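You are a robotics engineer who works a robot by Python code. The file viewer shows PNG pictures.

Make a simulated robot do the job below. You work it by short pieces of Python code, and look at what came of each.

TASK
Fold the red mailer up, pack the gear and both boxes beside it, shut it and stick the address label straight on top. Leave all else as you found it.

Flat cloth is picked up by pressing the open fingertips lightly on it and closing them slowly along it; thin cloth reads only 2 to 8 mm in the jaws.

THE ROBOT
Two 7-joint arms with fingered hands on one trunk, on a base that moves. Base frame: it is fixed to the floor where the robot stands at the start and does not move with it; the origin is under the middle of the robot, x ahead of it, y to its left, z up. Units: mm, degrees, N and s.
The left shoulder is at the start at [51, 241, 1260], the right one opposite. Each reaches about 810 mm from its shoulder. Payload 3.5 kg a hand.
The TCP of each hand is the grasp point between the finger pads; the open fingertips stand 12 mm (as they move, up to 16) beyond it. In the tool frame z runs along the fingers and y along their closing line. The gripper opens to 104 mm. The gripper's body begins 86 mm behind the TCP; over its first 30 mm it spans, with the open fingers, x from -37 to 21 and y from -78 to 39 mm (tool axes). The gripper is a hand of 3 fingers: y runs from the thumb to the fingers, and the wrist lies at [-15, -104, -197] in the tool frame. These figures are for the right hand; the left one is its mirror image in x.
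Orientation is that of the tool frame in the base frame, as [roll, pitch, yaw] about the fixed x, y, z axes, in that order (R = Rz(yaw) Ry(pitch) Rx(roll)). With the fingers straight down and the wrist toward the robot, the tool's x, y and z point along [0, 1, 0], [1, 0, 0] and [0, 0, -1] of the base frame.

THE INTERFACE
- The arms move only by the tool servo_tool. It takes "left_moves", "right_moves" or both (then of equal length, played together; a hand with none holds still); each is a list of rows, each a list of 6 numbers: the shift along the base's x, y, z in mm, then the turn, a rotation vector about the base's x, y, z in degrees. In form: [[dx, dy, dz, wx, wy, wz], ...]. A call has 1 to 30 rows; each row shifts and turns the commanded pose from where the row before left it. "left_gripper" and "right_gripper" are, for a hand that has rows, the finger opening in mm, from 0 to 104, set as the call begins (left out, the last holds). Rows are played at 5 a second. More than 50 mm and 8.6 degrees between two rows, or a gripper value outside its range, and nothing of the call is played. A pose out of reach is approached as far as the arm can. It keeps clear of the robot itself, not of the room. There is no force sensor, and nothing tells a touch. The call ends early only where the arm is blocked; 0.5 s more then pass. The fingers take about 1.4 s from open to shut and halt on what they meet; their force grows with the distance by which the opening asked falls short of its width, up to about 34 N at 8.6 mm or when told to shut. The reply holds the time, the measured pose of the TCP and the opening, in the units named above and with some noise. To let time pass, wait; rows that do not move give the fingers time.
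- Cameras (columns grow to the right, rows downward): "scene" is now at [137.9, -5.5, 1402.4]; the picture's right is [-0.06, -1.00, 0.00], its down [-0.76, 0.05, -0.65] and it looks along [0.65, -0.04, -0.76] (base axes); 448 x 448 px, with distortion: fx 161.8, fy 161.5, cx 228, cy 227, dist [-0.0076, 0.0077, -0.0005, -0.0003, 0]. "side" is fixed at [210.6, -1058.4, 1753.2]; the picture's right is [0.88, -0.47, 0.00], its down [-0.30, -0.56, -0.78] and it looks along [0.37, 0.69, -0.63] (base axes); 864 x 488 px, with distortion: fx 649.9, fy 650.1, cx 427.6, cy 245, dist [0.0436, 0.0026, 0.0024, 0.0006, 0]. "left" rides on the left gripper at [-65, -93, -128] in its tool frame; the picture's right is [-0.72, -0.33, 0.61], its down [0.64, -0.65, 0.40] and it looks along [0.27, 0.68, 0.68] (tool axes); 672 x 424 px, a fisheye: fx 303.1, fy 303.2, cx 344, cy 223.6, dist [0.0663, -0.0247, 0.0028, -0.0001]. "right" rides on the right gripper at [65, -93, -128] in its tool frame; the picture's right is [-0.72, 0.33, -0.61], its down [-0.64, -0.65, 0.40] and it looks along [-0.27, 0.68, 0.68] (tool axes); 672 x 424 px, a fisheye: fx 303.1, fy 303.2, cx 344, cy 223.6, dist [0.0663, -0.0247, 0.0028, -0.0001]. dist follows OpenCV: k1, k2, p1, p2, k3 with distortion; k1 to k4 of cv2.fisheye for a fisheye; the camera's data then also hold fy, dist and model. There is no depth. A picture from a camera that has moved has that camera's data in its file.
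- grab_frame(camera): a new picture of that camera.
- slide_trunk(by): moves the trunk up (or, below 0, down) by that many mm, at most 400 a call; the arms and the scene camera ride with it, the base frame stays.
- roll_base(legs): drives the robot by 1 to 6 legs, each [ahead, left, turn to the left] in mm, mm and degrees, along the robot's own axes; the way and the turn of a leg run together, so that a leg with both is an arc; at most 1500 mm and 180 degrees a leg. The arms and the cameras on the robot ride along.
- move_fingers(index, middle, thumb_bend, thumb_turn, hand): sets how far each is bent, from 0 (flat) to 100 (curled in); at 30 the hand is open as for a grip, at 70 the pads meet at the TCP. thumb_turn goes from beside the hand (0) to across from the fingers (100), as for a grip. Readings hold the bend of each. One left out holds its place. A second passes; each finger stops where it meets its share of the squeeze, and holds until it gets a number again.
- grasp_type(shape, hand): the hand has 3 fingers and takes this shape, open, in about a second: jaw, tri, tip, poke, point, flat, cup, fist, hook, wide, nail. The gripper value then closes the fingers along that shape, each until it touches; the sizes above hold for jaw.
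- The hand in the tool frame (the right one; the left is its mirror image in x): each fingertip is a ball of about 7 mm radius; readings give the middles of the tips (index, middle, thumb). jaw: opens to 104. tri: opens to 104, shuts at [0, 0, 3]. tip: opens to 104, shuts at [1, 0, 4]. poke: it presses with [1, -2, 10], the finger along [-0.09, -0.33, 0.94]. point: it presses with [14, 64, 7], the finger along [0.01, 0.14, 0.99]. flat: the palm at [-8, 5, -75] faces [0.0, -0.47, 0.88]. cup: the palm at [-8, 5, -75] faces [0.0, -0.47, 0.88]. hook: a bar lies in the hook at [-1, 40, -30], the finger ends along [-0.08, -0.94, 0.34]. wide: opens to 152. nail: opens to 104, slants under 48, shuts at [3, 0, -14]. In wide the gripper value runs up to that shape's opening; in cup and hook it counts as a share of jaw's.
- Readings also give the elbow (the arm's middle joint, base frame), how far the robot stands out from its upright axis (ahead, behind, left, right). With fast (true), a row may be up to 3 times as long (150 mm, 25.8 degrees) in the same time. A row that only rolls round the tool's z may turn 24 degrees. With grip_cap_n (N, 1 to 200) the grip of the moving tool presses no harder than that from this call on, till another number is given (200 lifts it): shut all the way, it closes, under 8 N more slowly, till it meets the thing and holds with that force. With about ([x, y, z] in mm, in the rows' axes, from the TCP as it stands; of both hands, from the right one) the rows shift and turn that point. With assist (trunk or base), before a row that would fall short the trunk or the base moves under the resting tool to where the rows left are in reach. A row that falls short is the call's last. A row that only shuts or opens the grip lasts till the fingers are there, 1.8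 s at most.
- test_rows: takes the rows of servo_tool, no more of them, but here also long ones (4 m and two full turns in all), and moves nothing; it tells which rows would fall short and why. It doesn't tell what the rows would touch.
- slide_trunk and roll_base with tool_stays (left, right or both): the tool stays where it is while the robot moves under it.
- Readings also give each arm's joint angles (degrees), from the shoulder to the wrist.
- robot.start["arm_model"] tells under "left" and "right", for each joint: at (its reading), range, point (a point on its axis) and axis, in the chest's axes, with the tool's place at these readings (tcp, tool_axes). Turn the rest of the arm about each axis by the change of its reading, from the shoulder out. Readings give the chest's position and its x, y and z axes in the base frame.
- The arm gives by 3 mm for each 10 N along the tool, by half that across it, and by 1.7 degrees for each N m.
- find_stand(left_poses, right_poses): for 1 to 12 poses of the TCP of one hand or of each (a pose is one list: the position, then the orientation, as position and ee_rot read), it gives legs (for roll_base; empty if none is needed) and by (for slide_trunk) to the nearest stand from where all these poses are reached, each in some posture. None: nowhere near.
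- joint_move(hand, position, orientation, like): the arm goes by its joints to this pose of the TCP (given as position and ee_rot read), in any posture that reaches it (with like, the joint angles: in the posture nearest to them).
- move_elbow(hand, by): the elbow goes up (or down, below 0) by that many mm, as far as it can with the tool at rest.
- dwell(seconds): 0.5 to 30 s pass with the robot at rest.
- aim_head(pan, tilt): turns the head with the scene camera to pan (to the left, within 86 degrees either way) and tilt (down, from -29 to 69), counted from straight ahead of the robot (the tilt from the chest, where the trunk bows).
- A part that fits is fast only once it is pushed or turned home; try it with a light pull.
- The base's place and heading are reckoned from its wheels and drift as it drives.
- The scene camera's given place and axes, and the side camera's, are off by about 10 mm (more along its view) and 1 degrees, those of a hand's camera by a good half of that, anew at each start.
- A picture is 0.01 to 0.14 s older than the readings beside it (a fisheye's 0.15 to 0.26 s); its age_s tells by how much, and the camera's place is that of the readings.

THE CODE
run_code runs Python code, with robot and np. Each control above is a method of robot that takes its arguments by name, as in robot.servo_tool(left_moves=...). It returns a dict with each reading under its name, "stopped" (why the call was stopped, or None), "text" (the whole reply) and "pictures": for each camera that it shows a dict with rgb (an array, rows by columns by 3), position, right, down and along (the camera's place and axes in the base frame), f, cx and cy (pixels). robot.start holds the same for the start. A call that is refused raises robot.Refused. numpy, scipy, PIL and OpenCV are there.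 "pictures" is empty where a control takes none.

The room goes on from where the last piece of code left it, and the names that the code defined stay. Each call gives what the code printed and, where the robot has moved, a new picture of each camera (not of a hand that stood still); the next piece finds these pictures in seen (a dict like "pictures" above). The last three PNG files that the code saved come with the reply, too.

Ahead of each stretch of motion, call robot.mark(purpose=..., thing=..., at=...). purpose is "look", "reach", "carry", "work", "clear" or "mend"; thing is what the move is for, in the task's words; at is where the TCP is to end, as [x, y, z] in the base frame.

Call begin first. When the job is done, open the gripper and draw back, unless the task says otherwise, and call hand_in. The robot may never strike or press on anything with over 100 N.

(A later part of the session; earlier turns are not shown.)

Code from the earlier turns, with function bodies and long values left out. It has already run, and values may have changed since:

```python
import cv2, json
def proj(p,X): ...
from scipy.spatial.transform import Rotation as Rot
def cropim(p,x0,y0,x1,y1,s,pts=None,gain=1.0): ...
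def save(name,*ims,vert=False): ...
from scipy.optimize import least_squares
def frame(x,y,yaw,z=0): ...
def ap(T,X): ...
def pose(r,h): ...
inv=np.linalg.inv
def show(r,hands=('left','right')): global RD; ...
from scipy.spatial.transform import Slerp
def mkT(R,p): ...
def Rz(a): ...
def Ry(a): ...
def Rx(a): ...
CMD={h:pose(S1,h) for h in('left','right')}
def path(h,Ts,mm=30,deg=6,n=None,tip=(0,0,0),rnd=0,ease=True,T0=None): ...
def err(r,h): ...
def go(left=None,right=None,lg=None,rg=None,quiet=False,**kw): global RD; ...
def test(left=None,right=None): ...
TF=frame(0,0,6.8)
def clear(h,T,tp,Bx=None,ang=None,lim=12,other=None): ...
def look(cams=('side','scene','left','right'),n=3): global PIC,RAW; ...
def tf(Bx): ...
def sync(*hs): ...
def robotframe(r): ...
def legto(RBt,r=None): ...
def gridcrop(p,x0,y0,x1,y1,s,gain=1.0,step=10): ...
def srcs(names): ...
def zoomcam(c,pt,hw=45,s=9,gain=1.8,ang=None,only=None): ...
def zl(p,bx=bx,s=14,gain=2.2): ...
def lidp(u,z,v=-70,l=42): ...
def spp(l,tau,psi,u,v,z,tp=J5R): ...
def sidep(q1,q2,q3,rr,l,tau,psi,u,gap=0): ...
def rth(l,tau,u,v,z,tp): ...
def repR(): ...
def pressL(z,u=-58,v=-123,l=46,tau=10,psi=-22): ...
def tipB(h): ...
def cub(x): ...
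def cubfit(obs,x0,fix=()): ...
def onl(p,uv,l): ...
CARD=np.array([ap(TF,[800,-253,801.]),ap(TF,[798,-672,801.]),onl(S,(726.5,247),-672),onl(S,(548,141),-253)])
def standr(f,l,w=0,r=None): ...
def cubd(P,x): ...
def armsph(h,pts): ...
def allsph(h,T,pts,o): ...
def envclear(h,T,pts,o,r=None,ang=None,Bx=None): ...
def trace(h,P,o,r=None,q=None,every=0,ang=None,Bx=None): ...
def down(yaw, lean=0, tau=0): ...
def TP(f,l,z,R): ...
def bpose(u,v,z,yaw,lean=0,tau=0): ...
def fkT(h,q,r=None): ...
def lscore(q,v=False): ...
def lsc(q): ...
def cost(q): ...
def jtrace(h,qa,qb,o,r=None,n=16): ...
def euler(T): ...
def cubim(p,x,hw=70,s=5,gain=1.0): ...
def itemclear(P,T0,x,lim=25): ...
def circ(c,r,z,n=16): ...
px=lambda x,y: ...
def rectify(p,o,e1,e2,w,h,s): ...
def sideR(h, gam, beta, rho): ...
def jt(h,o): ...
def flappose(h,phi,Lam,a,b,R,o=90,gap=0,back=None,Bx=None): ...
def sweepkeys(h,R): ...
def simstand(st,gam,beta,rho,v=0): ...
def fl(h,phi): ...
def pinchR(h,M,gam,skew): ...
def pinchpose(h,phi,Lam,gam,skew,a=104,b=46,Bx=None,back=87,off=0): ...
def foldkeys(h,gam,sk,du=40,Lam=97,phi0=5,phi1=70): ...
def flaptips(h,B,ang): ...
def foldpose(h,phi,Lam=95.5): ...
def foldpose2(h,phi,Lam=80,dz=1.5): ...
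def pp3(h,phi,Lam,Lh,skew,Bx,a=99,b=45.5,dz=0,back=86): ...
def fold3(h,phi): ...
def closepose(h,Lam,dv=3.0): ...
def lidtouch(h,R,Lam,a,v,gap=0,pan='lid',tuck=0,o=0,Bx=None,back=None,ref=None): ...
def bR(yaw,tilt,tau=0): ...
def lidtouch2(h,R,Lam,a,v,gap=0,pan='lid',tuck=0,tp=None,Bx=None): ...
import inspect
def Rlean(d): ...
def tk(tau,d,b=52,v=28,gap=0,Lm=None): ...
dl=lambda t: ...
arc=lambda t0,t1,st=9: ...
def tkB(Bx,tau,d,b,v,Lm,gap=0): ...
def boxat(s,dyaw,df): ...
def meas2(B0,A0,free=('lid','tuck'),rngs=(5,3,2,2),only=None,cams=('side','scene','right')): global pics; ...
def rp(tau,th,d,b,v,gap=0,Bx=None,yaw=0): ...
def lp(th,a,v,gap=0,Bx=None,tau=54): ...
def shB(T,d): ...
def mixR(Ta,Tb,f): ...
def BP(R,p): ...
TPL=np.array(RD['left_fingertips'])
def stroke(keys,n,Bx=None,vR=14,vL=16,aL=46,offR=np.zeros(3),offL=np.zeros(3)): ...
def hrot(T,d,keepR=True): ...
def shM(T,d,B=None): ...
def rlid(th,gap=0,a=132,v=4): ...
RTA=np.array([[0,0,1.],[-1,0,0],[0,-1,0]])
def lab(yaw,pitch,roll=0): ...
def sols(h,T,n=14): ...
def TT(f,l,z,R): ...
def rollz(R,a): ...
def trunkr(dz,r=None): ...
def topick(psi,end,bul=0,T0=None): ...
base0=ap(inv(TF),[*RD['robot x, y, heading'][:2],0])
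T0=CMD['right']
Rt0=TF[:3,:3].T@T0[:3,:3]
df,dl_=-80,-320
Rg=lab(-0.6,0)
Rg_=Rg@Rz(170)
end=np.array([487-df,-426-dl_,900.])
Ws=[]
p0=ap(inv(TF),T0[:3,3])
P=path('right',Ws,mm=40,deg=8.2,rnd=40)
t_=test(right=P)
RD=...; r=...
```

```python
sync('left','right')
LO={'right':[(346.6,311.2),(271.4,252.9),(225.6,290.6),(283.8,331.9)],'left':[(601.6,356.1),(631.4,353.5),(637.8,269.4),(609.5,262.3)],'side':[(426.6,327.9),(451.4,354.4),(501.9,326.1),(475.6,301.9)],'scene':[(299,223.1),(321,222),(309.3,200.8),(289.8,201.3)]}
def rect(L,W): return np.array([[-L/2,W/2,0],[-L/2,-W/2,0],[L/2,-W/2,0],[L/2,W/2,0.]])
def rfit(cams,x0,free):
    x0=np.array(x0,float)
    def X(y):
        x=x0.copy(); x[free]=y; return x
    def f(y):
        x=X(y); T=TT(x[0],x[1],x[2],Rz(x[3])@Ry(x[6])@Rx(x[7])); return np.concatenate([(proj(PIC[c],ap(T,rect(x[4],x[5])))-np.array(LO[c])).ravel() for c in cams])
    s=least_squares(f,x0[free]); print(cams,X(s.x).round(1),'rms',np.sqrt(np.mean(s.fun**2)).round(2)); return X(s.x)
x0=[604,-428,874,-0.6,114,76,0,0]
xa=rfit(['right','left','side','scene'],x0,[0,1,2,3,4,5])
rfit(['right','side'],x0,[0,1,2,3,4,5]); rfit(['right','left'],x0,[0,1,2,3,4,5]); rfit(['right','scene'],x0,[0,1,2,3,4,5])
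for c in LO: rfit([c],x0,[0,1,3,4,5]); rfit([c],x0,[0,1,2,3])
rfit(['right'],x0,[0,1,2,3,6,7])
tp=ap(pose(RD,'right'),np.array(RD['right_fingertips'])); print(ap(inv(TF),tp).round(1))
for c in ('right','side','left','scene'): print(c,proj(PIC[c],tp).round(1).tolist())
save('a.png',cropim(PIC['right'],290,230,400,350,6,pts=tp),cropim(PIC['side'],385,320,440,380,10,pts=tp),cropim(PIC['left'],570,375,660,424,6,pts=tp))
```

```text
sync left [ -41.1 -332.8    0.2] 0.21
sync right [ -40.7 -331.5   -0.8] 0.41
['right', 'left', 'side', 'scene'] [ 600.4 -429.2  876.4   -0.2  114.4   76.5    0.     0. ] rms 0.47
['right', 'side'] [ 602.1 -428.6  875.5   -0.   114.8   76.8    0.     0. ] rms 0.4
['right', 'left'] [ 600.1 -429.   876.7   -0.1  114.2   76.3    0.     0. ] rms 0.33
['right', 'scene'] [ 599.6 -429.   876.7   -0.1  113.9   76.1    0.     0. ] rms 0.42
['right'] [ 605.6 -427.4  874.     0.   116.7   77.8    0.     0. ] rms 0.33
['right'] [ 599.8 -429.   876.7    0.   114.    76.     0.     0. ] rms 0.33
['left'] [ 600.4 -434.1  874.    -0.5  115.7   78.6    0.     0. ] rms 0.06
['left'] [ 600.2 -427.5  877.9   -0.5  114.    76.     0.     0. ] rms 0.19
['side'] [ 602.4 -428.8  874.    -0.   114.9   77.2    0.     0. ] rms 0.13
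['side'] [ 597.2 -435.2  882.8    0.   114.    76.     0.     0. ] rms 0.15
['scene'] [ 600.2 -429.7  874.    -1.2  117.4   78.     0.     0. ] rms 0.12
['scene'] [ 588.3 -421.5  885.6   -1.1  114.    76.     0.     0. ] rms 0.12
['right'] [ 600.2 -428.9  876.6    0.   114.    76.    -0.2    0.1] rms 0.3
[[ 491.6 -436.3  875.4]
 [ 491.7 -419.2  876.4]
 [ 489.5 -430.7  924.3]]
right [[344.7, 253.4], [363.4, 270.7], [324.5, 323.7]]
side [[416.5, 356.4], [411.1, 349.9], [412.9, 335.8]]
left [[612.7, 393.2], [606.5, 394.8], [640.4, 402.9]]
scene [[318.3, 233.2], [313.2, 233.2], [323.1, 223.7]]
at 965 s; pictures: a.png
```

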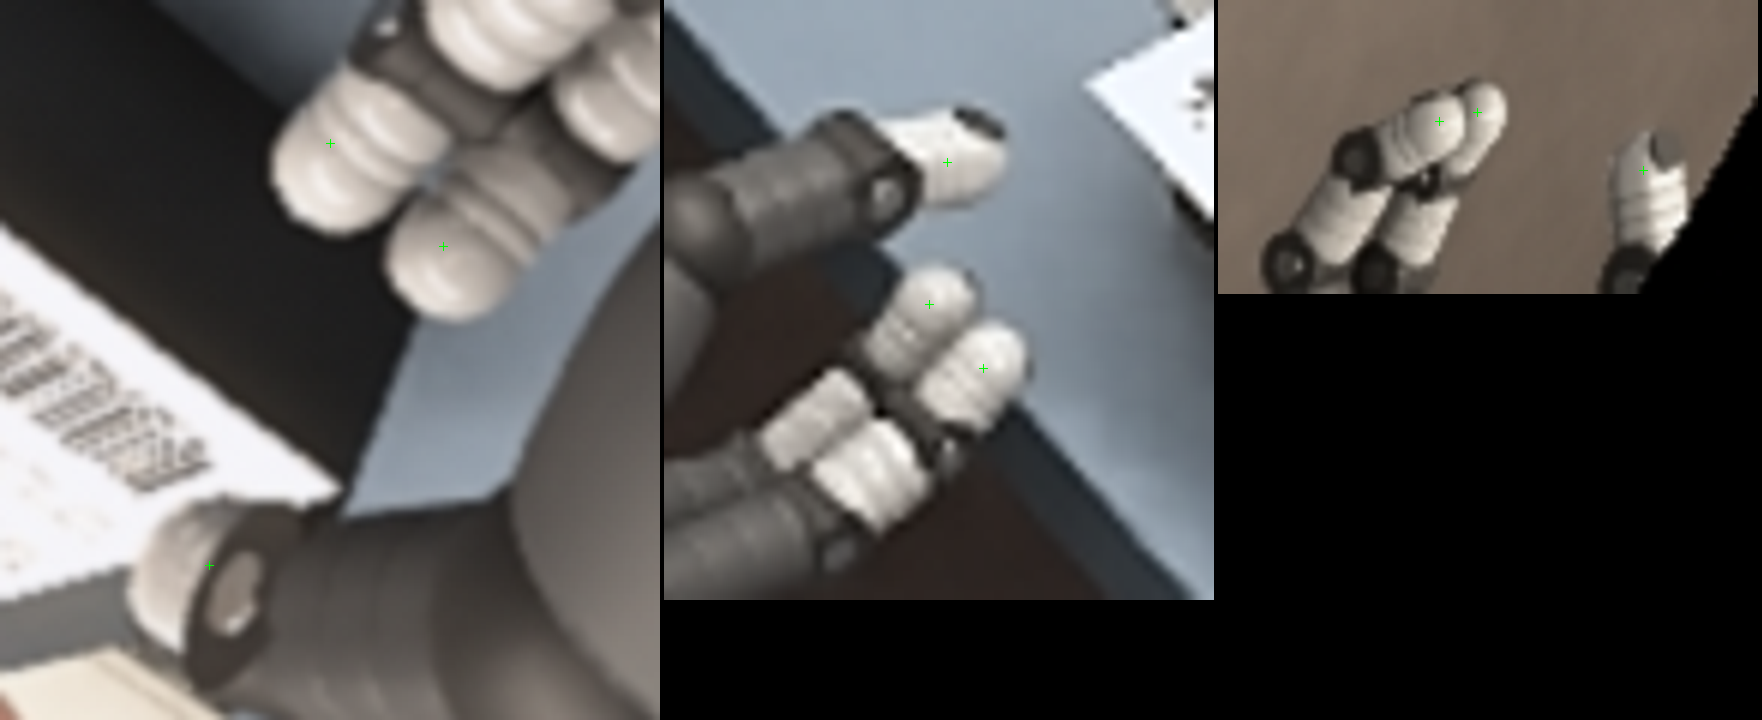

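```python
Rg=lab(0,0)
Tpk=TT(550.5,-429,876,Rg)
P=path('right',[TT(522,-429,879,Rg),Tpk],mm=16,rnd=12)
print([ap(inv(TF),T[:3,3]).round().tolist() for T in P]); trace('right',P,34)
robot.mark(purpose='reach',thing='address label',at=[float(x) for x in Tpk[:3,3]])
r=go(right=P,rg=26)
look(n=4); tp=ap(pose(RD,'right'),np.array(RD['right_fingertips'])); print(ap(inv(TF),tp).round(1))
LT=TT(600,-429,876.6,np.eye(3)); LC=ap(LT,rect(114,76))
save('a.png',cropim(PIC['right'],220,200,440,380,4.5,pts=np.vstack([tp,LC])),cropim(PIC['left'],580,290,665,400,8,pts=np.vstack([tp,LC])))
save('b.png',cropim(PIC['side'],400,290,510,385,8,pts=np.vstack([tp,LC])))
```

```text
[[494.0, -430.0, 895.0], [506.0, -430.0, 888.0], [518.0, -429.0, 882.0], [531.0, -429.0, 878.0], [544.0, -429.0, 877.0], [550.0, -429.0, 876.0]]
right 6 ikerr 0.0 margin [ 74.  81.  18.  12. 162.  52.  98.] |q6|min 55.0 maxstep 3.0 q [  96.   59. -127.  119.    2.  -55.  -73.] {'printer': (18, 'middle3', 5), 'table': (23, 'middle1', 5)}
t 967.3 stopped None base [8.6, -134.5, 7.6] chest [61.5, -125.3, 1172.2]
  right [596.9, -359.8, 873.5] [-90.3, 0.1, -83.0] open 26.5 jaw bend [60.0, 60.0, 59.0, 100.0] q [93.2, 59.5, -123.8, 118.8, 1.9, -54.7, -74.3] elb [312.4, -584.6, 1137.9]
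  err left [-0.1 -0.2 -0.1] [0. 0. 0.]
  err right [-0.5  1.  -2.5] [0.1 0.3 0.2]
[[ 554.2 -434.1  853.3]
 [ 553.7 -416.9  853.3]
 [ 552.5 -428.   894.7]]
at 967 s; pictures: scene, right, side, a.png, b.png
```

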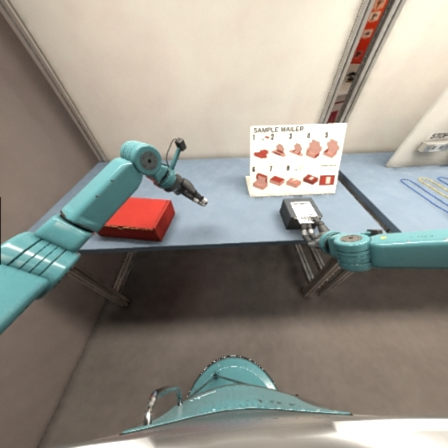

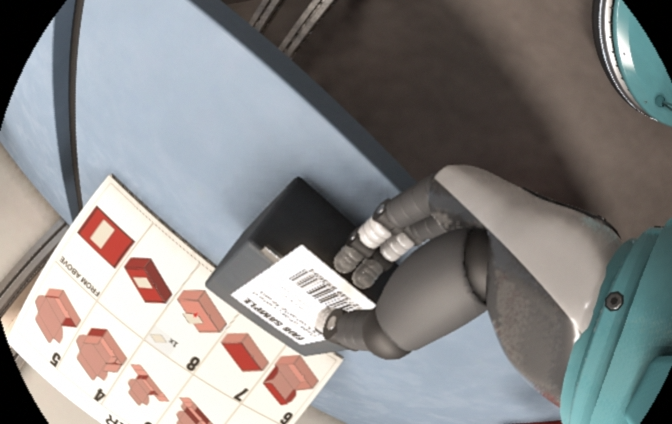

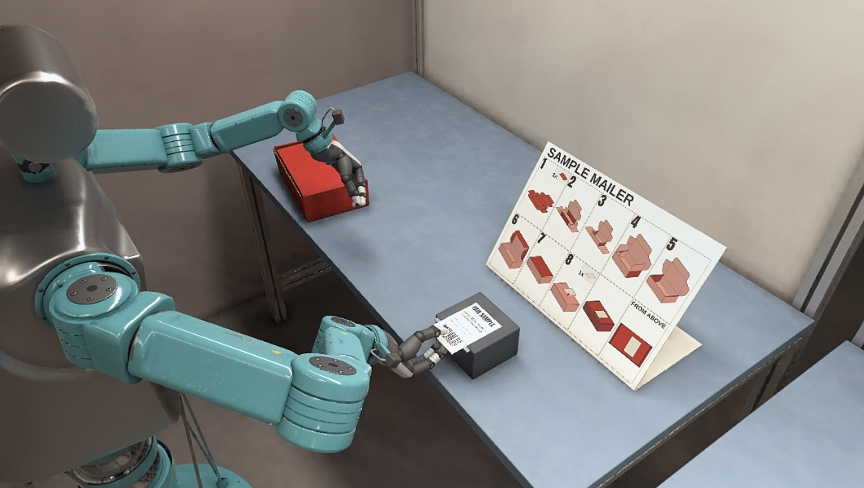

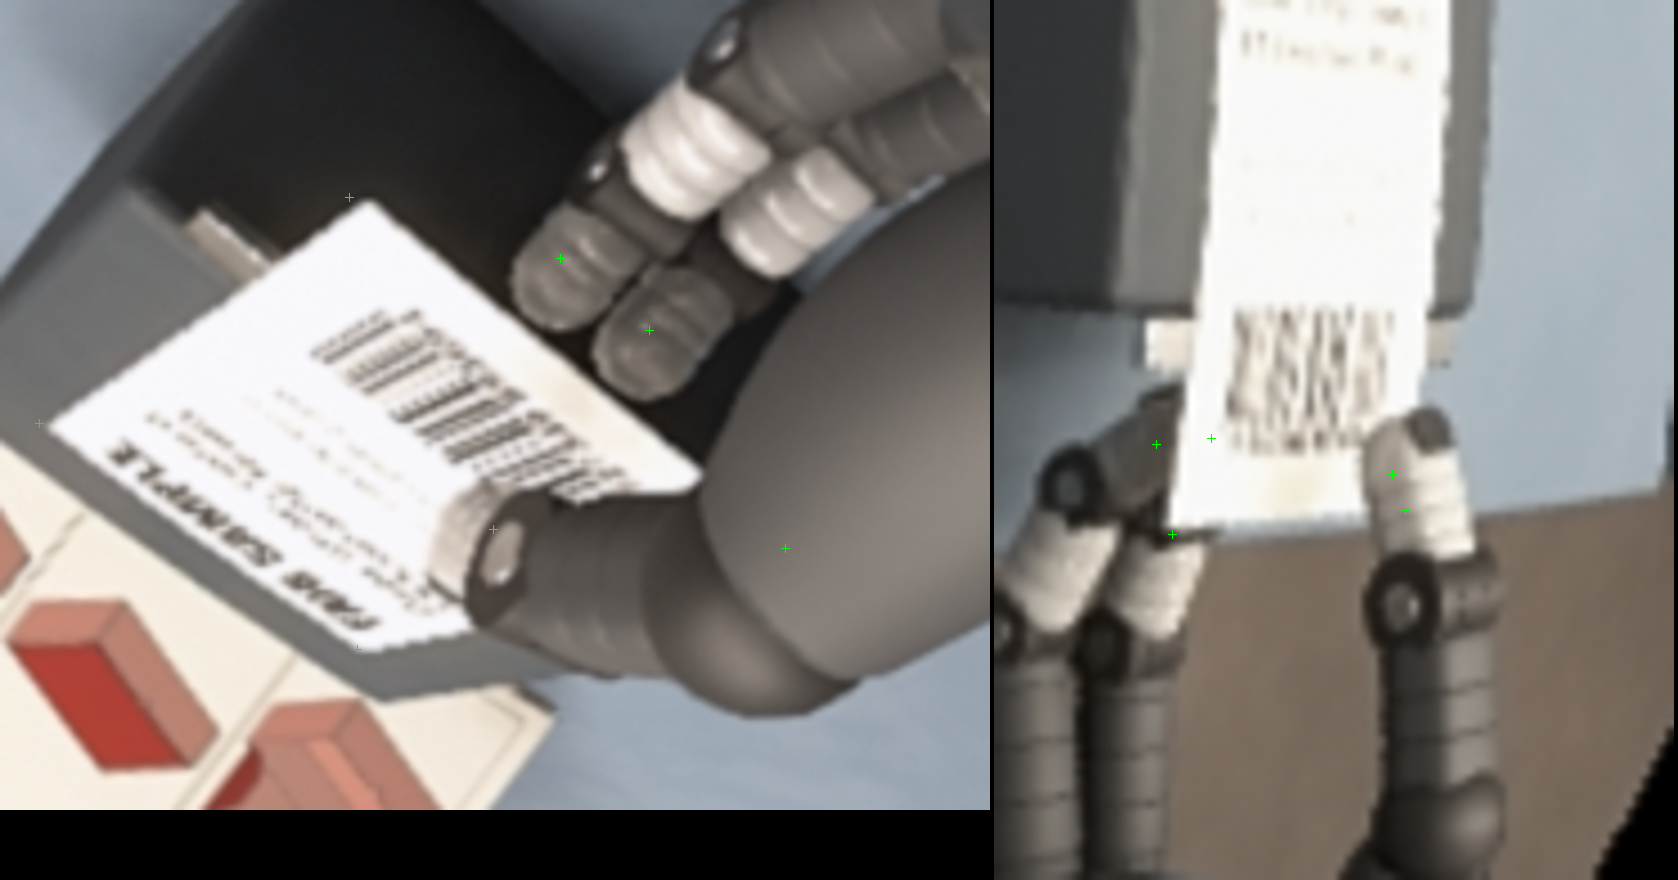

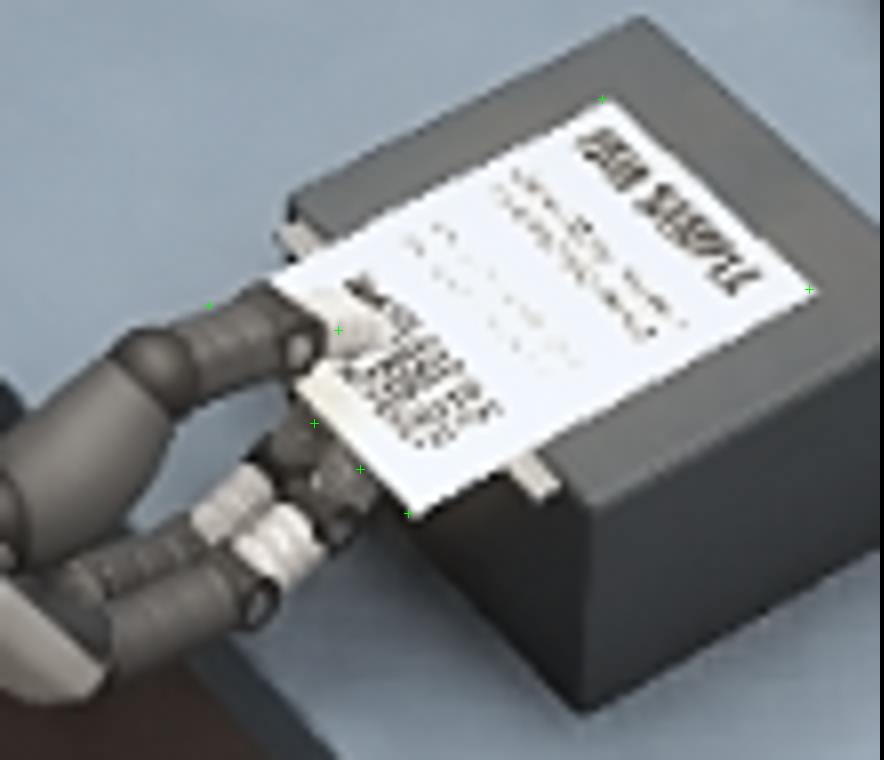

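```python
Tc=TT(551.5,-429,878,Rg)
robot.mark(purpose='reach',thing='address label',at=[float(x) for x in Tc[:3,3]])
r=go(right=[Tc,Tc,Tc,Tc,Tc],rg=0,grip_cap_n=12)
look(n=3); tp=ap(pose(RD,'right'),np.array(RD['right_fingertips'])); print(RD['right_fingertips'],ap(inv(TF),tp).round(1))
save('a.png',cropim(PIC['right'],220,200,440,380,4.5,pts=np.vstack([tp,LC])),cropim(PIC['left'],580,250,665,400,6,pts=np.vstack([tp,LC])))
save('b.png',cropim(PIC['side'],400,290,510,385,8,pts=np.vstack([tp,LC])))
```

```text
t 968.8 stopped None base [8.6, -134.5, 7.6] chest [61.7, -125.3, 1172.2]
  right [597.6, -360.0, 876.8] [-90.3, 0.1, -83.0] open 0.0 jaw bend [70.0, 71.0, 70.0, 100.0] q [93.5, 59.5, -123.7, 118.8, 2.3, -54.6, -74.7] elb [314.2, -584.9, 1138.0]
  err left [ 0.1 -0.2 -0.2] [0. 0. 0.]
  err right [-0.8  0.7 -1.2] [0.1 0.3 0.2]
[[6.2, 3.5, 3.4], [-11.1, 4.0, 4.3], [0.6, -7.7, 2.6]] [[ 554.2 -434.4  873.3]
 [ 555.  -417.1  872.8]
 [ 553.4 -428.8  884.5]]
at 969 s; pictures: scene, right, side, a.png, b.png
```

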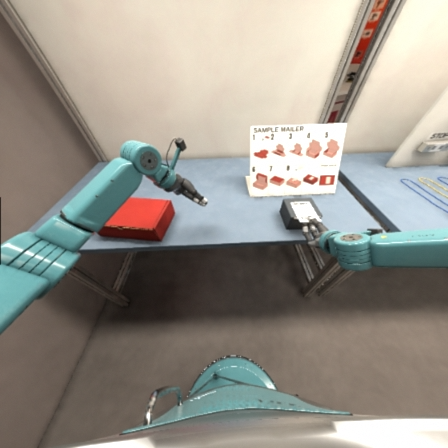

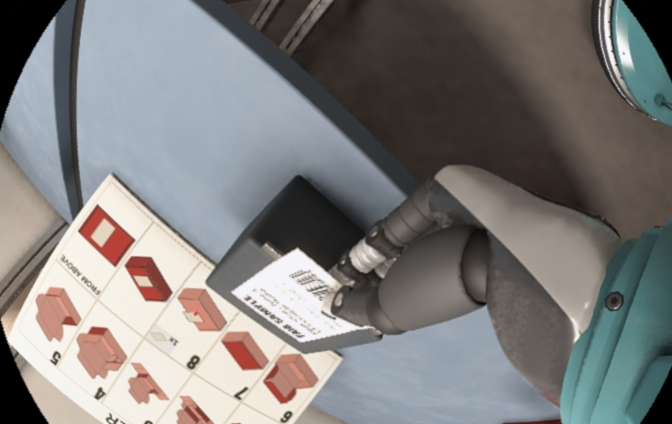

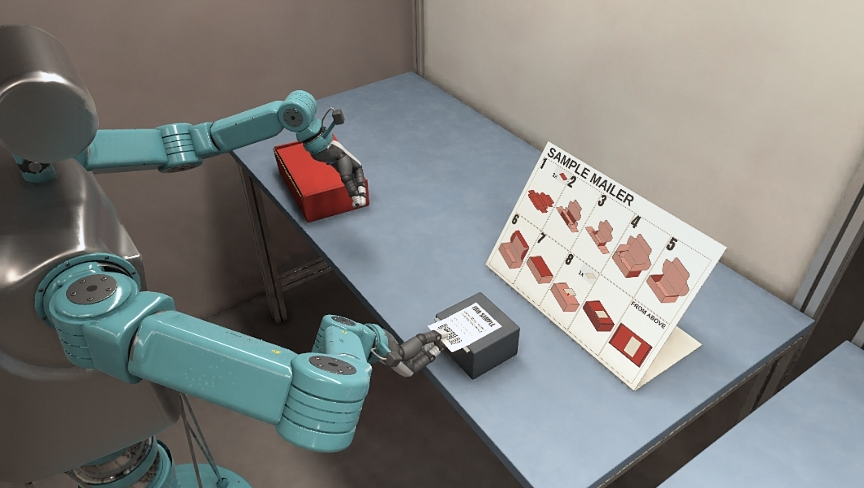

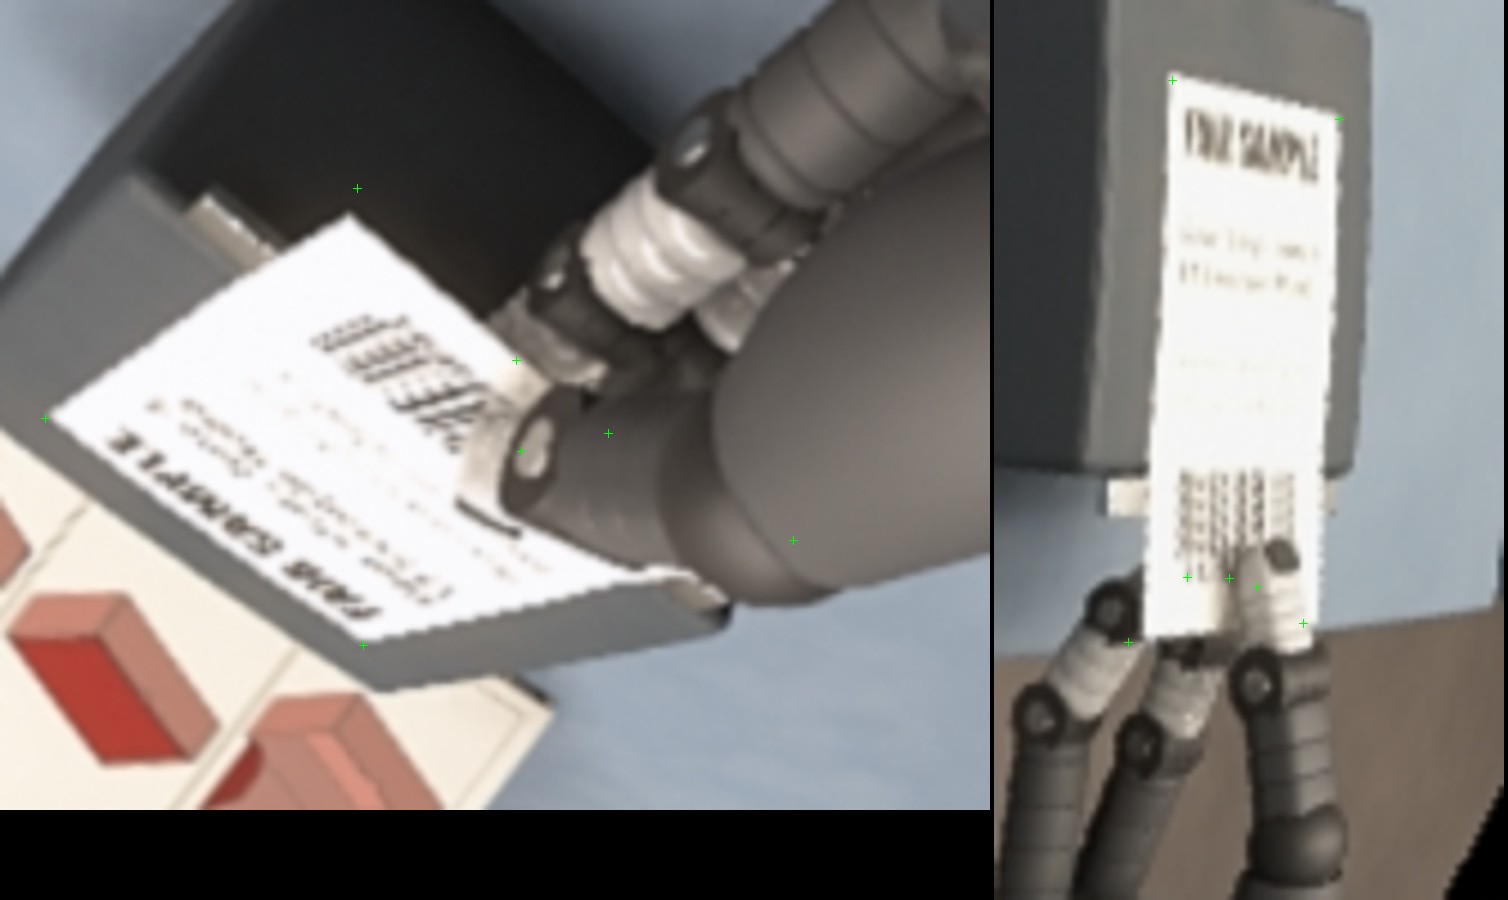

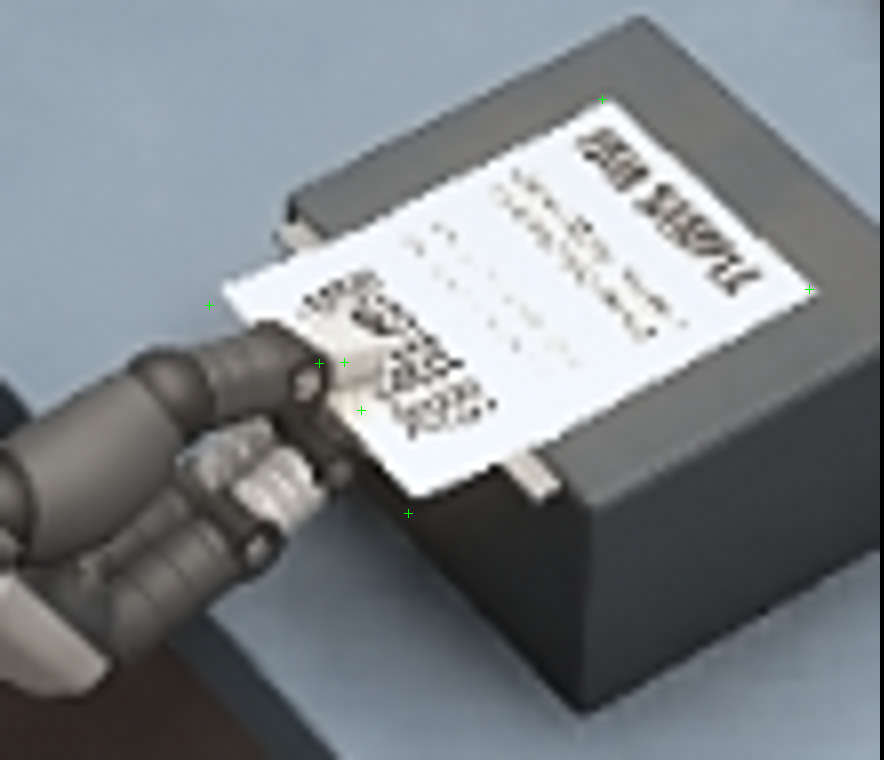

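```python
P=[TT(552,-429,882,Rg),TT(553,-429,888,lab(0,2)),TT(554.5,-429,895,lab(0,5)),TT(556,-429,901,lab(0,8))]
robot.mark(purpose='carry',thing='address label',at=[float(x) for x in P[-1][:3,3]])
r=go(right=P)
def labshots():
    look(n=3); tp=ap(pose(RD,'right'),np.array(RD['right_fingertips'])); print(RD['right_fingertips'],ap(inv(TF),tp).round(1))
    save('a.png',cropim(PIC['right'],190,160,440,400,3.6,pts=np.vstack([tp,LC])),cropim(PIC['left'],570,240,672,400,5.5,pts=np.vstack([tp,LC])))
    save('b.png',cropim(PIC['side'],395,270,525,385,7.5,pts=np.vstack([tp,LC])))
labshots()
```

```text
t 970.0 stopped None base [8.6, -134.5, 7.6] chest [61.5, -125.3, 1172.2]
  right [602.7, -359.1, 901.2] [-97.9, 0.2, -82.9] open 0.0 jaw bend [70.0, 71.0, 70.0, 100.0] q [103.5, 60.3, -124.5, 120.3, 22.7, -52.4, -86.8] elb [311.3, -589.9, 1165.2]
  err left [-0.1 -0.2 -0.2] [0. 0. 0.]
  err right [-0.2  1.   0.2] [ 0.2 -0.1  0.3]
[[5.9, 2.8, 3.5], [-10.0, 2.8, 4.3], [0.6, -7.7, 2.6]] [[ 559.1 -433.8  897.9]
 [ 559.8 -417.9  897.9]
 [ 559.6 -428.5  908.5]]
at 970 s; pictures: scene, right, side, a.png, b.png
```

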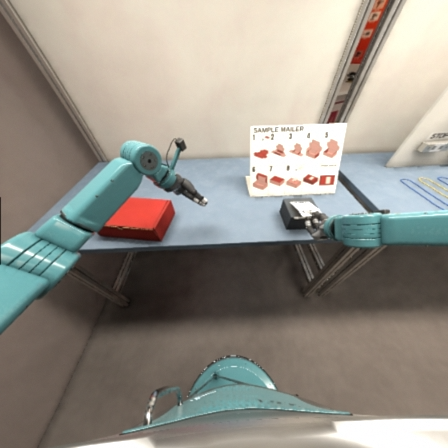

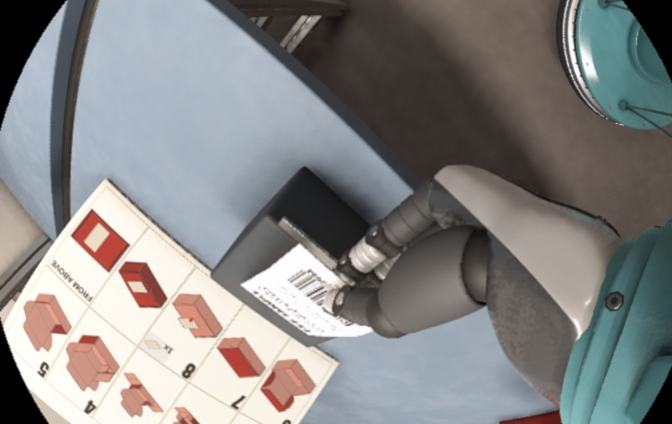

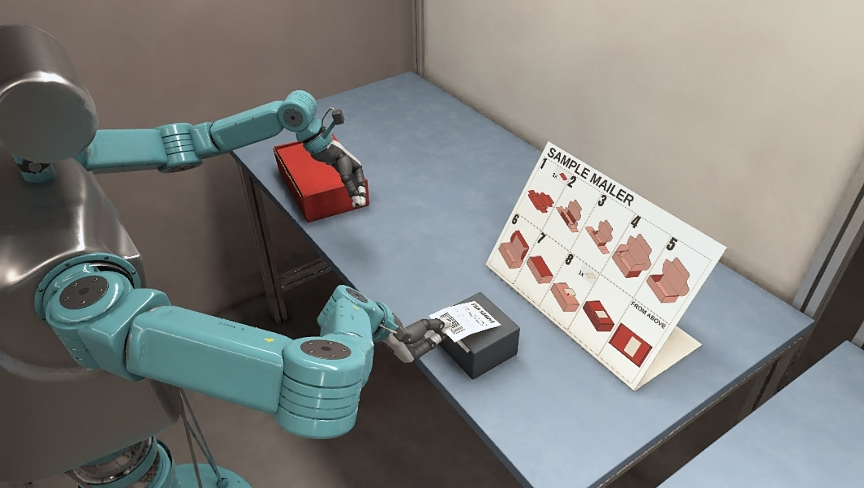

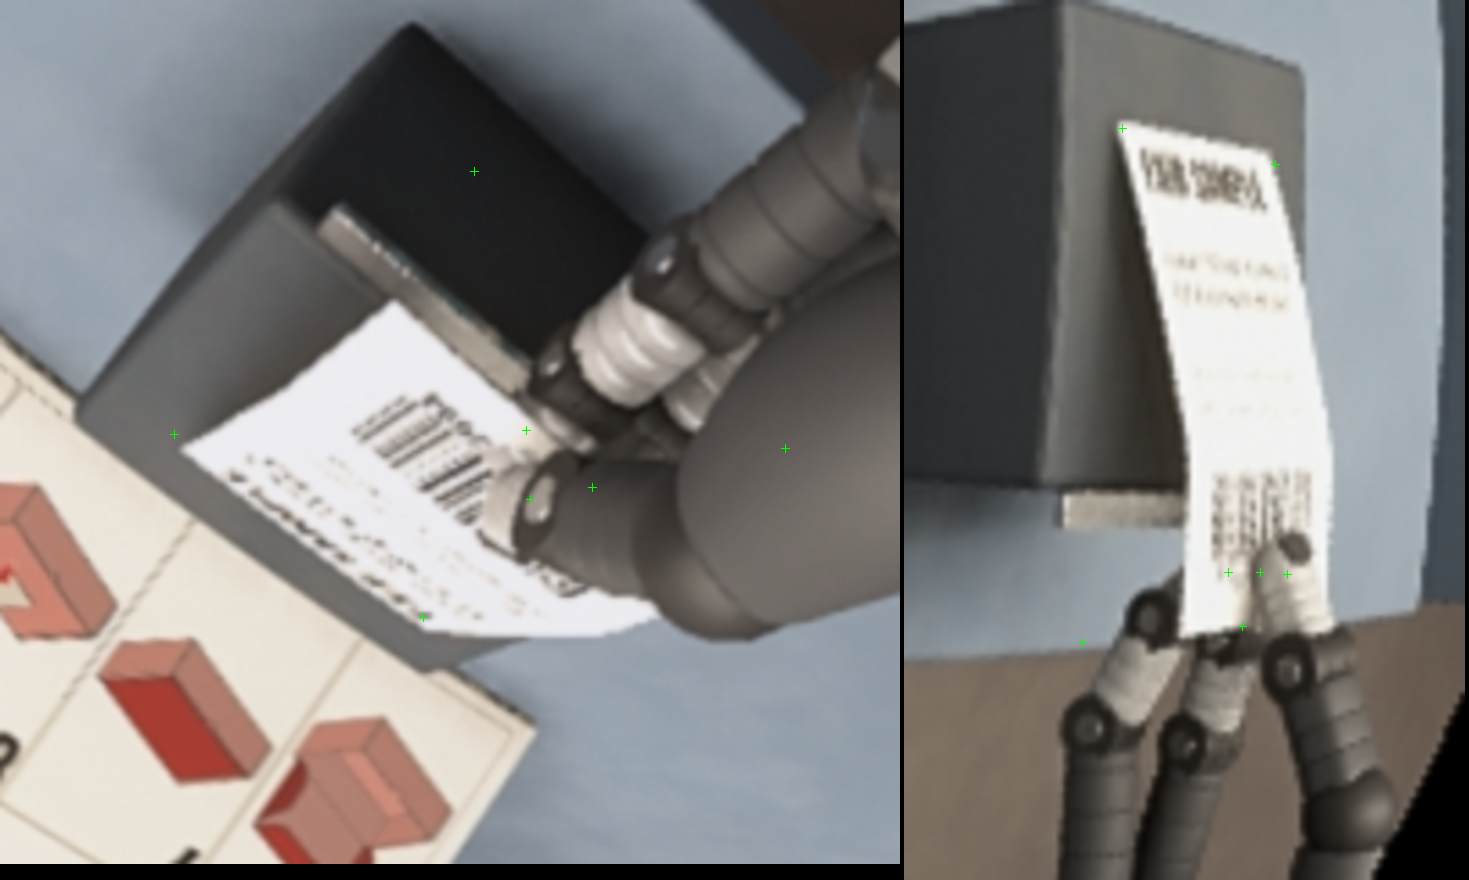

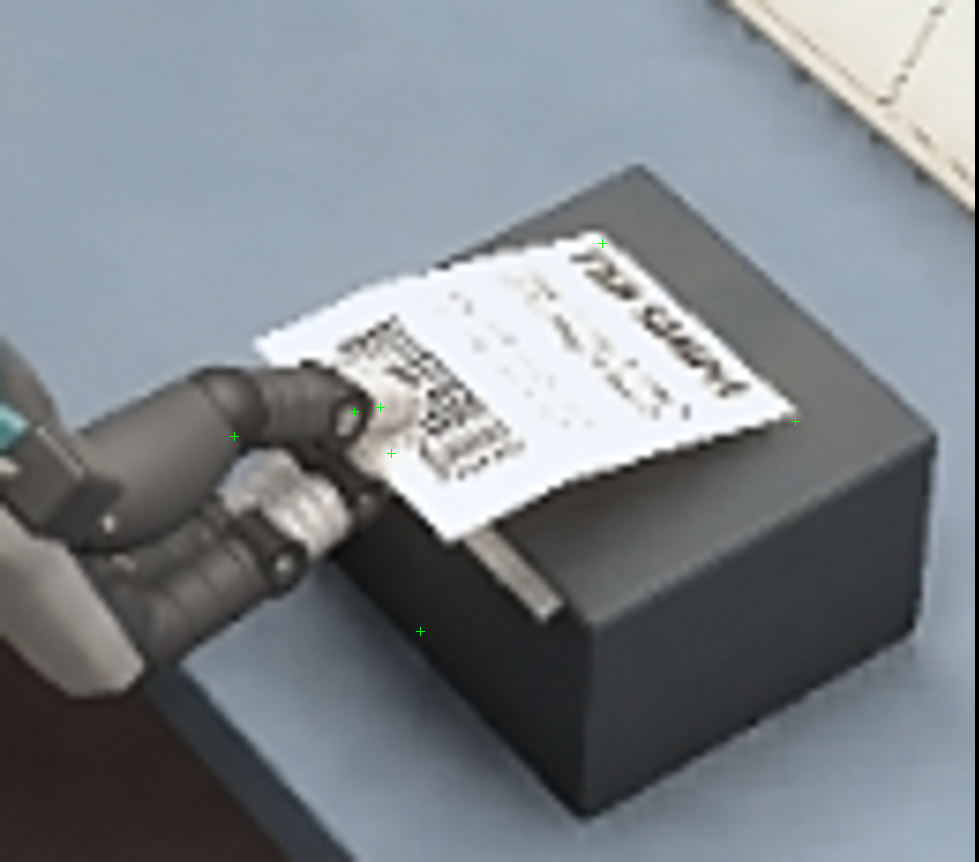

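```python
P=path('right',[TT(559,-428,935,lab(0,8)),TT(560,-405,968,lab(-2,8))],mm=16,rnd=12)
trace('right',P,0)
robot.mark(purpose='carry',thing='address label',at=[float(x) for x in P[-1][:3,3]])
r=go(right=P)
look(n=4); tp=ap(pose(RD,'right'),np.array(RD['right_fingertips'])); print(RD['right_fingertips'],ap(inv(TF),tp).round(1))
save('a.png',gridcrop(PIC['right'],210,210,420,380,5),gridcrop(PIC['left'],580,220,672,390,5.5))
save('b.png',gridcrop(PIC['side'],395,240,525,355,8),gridcrop(PIC['scene'],275,175,350,250,10))
```

```text
right 6 ikerr 0.0 margin [ 57.  81.  23.  19. 128.  54.  81.] |q6|min 53.0 maxstep 3.0 q [ 113.   58. -121.  125.   36.  -61.  -90.] {'printer': (28, 'middle3', 0), 'table': (72, 'middle1', 0)}
t 971.6 stopped None base [8.6, -134.5, 7.6] chest [61.5, -125.3, 1172.2]
  right [602.1, -335.3, 969.1] [-98.0, -0.2, -85.2] open 0.0 jaw bend [70.0, 71.0, 70.0, 100.0] q [112.0, 57.9, -120.4, 125.1, 35.7, -61.5, -90.2] elb [317.6, -577.7, 1197.4]
  err left [-0.1 -0.2 -0.1] [0. 0. 0.]
  err right [-1.9  0.5  1.1] [-0.2 -0.  -0. ]
[[5.9, 2.8, 3.5], [-10.0, 2.8, 4.3], [0.6, -7.7, 2.6]] [[ 561.  -410.2  965.9]
 [ 562.4 -394.4  965.7]
 [ 561.8 -404.9  976.4]]
at 972 s; pictures: scene, right, side, a.png, b.png
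```

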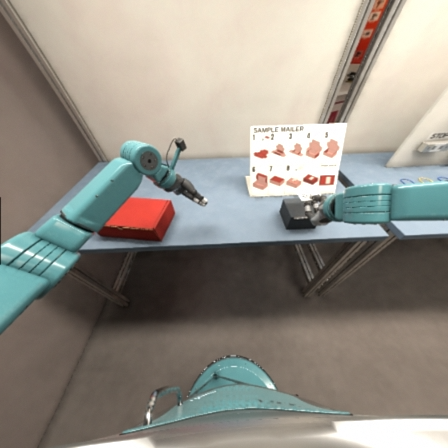

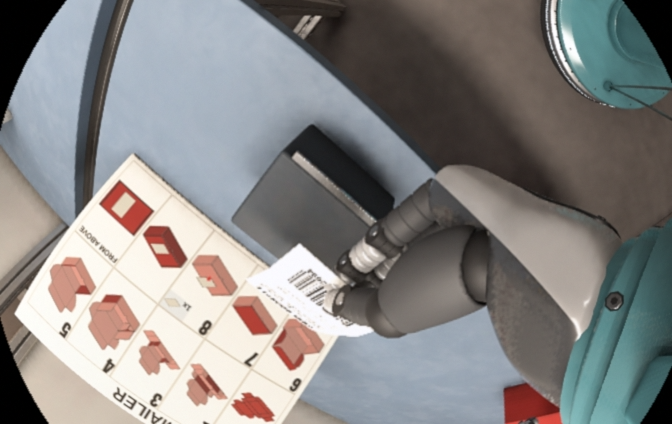

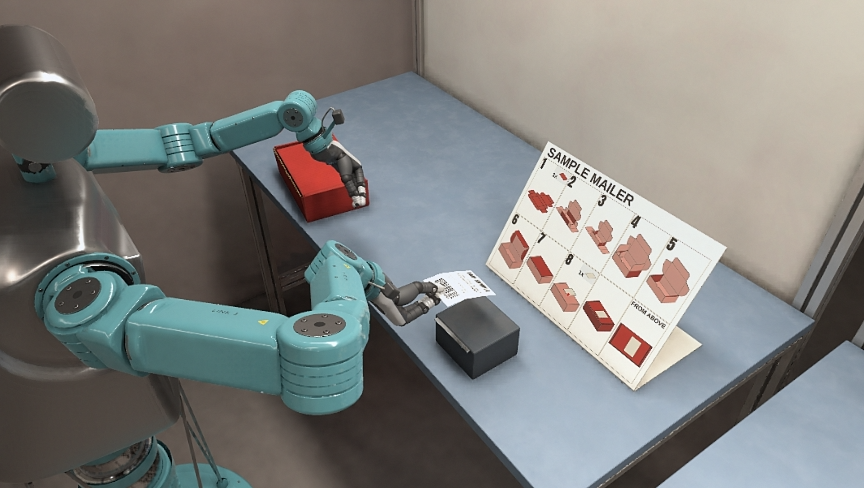

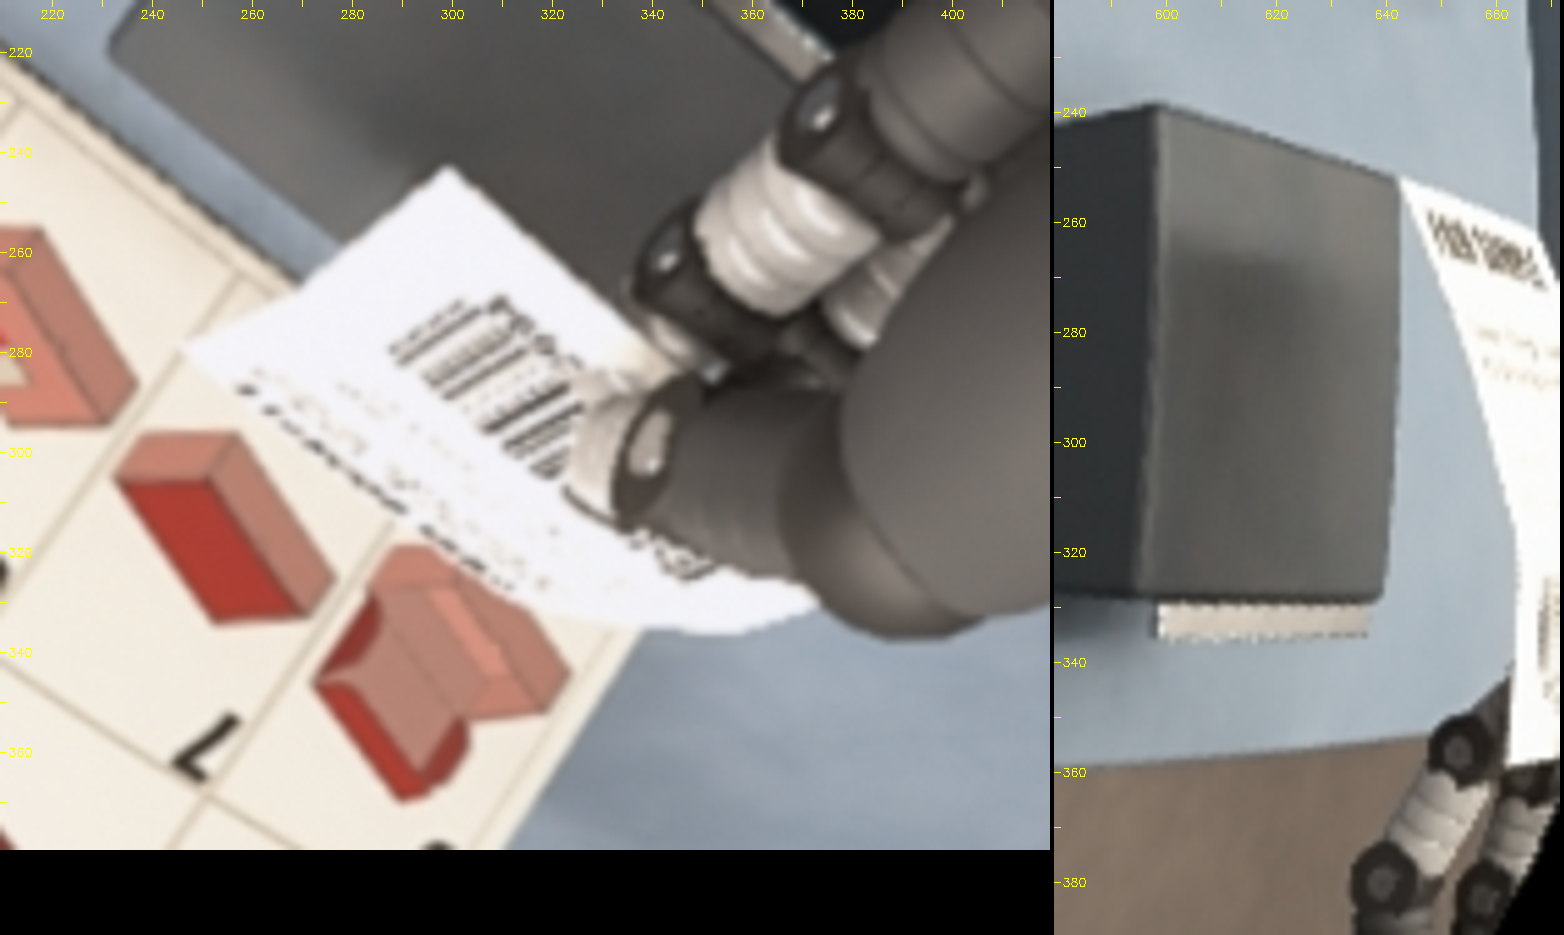

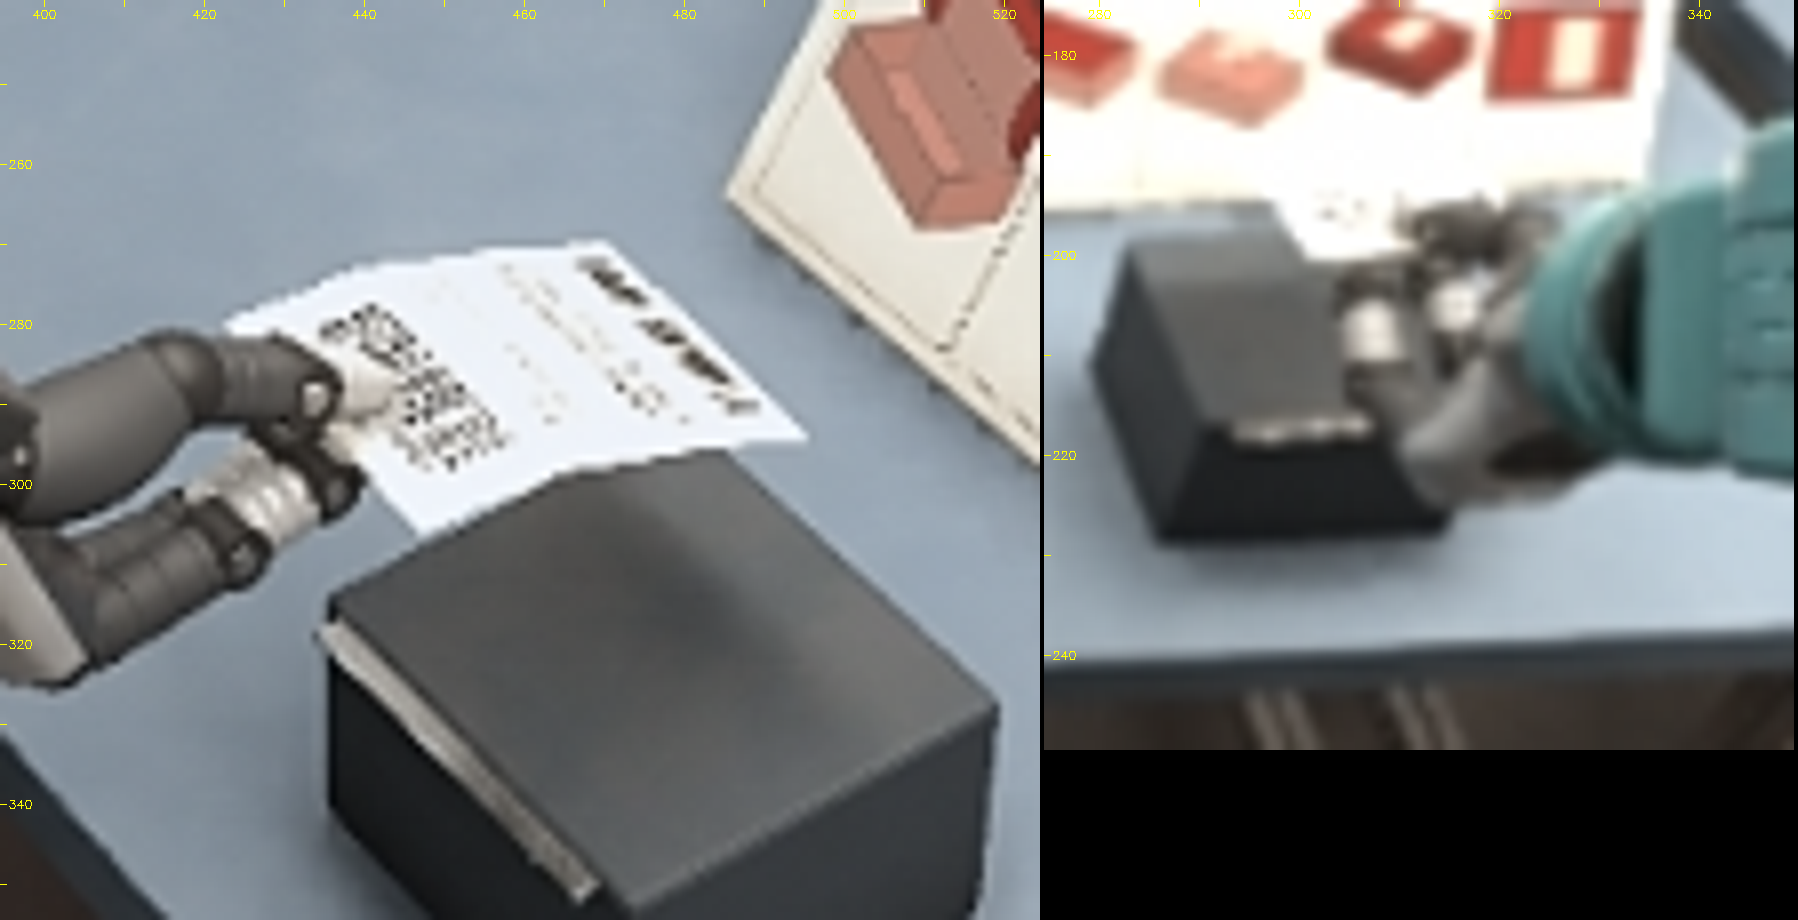

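```python
def labpts(x):
    # x: tool-frame offset (side, up, fwd of near-end centre), yaw, pitch0, roll, bend1, bend2 ; label frame X fwd, Y left, Z up
    T=mkT(RTA.T,np.zeros(3))@mkT(Rz(x[3])@Ry(x[4])@Rx(x[5]),np.array([x[0],x[1],x[2]]))
    out=[ap(T,np.array([[0,38,0],[0,-38,0.]]))]
    for b in (0,x[6],x[7]):
        T=T@mkT(Ry(b),np.zeros(3))@mkT(np.eye(3),np.array([38.,0,0])); out.append(ap(T,np.array([[0,38,0],[0,-38,0.]])))
    return np.vstack(out)   # rows: 0 NL,1 NR,2 L1,3 R1,4 L2,5 R2,6 FL,7 FR
def labfit(obs,x0,free=range(8),w=0.02):
    x0=np.array(x0,float); free=list(free); Th=pose(RD,'right')
    def X(y): x=x0.copy(); x[free]=y; return x
    def f(y):
        P=ap(Th,labpts(X(y))); return np.concatenate([proj(PIC[c],P[i])[0]-np.array(uv) for c,i,uv in obs]+[w*(y-x0[free])])
    s=least_squares(f,x0[free],loss='soft_l1'); print('label',X(s.x).round(1),'res',np.linalg.norm(s.fun[:2*len(obs)].reshape(-1,2),axis=1).round(1)); return X(s.x)
obs=[('right',1,(298.8,242.3)),('right',3,(269,266.7)),('right',7,(246,279)),('right',2,(356.5,336.3)),('right',6,(315,332)),
('side',0,(422,279.5)),('side',1,(447,306.5)),('side',2,(438.5,272.7)),('side',3,(464.5,299)),('side',6,(470,269.3)),('side',7,(495.7,294.3)),
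('left',6,(642.2,251.3)),('left',0,(662.5,359)),('left',2,(664.3,319))]
XL=labfit(obs,[-8,0,2,0,-8,0,20,5])
print(ap(inv(TF)@pose(RD,'right'),labpts(XL)).round(1))
def labov(c,box,s,gain=1.0,x=None,Th=None,im=None):
    P=ap(pose(RD,'right') if Th is None else Th,labpts(XL if x is None else x)); im=cropim(PIC[c],*box,s,None,gain).copy() if im is None else im
    for a,b in ((0,1),(2,3),(4,5),(6,7),(0,2),(2,4),(4,6),(1,3),(3,5),(5,7)):
        q=(proj(PIC[c],np.linspace(P[a],P[b],6))+.5-np.array(box[:2]))*s; cv2.polylines(im,[np.round(q*16).astype(np.int32)],False,(0,120,255),1,cv2.LINE_AA,4)
    return im
save('a.png',labov('right',(220,220,400,360),5),labov('side',(410,255,510,320),8))
print(ap(inv(TF),CARD).round())
Cc=CARD; 
e1=(Cc[1]-Cc[0]); 
save('b.png',cropim(PIC['right'],80,160,170,250,9),cropim(PIC['side'],595,300,680,385,9))
```

```text
label [-5.8 -0.7  1.1  2.1 -2.7  2.3 12.   9.9] res [0.8 0.3 0.8 1.1 1.7 0.6 0.9 0.3 1.1 1.2 1.6 0.8 0.9 0.3]
[[ 552.6 -366.7  972.6]
 [ 552.5 -442.7  969.5]
 [ 590.4 -366.6  969.1]
 [ 590.3 -442.6  965.9]
 [ 626.7 -366.2  957.7]
 [ 626.6 -442.2  954.6]
 [ 660.5 -365.6  940.3]
 [ 660.3 -441.5  937.1]]
[[ 800. -253.  801.]
 [ 798. -672.  801.]
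 [ 949. -672. 1059.]
 [ 950. -253. 1060.]]
at 972 s; pictures: a.png, b.png
```

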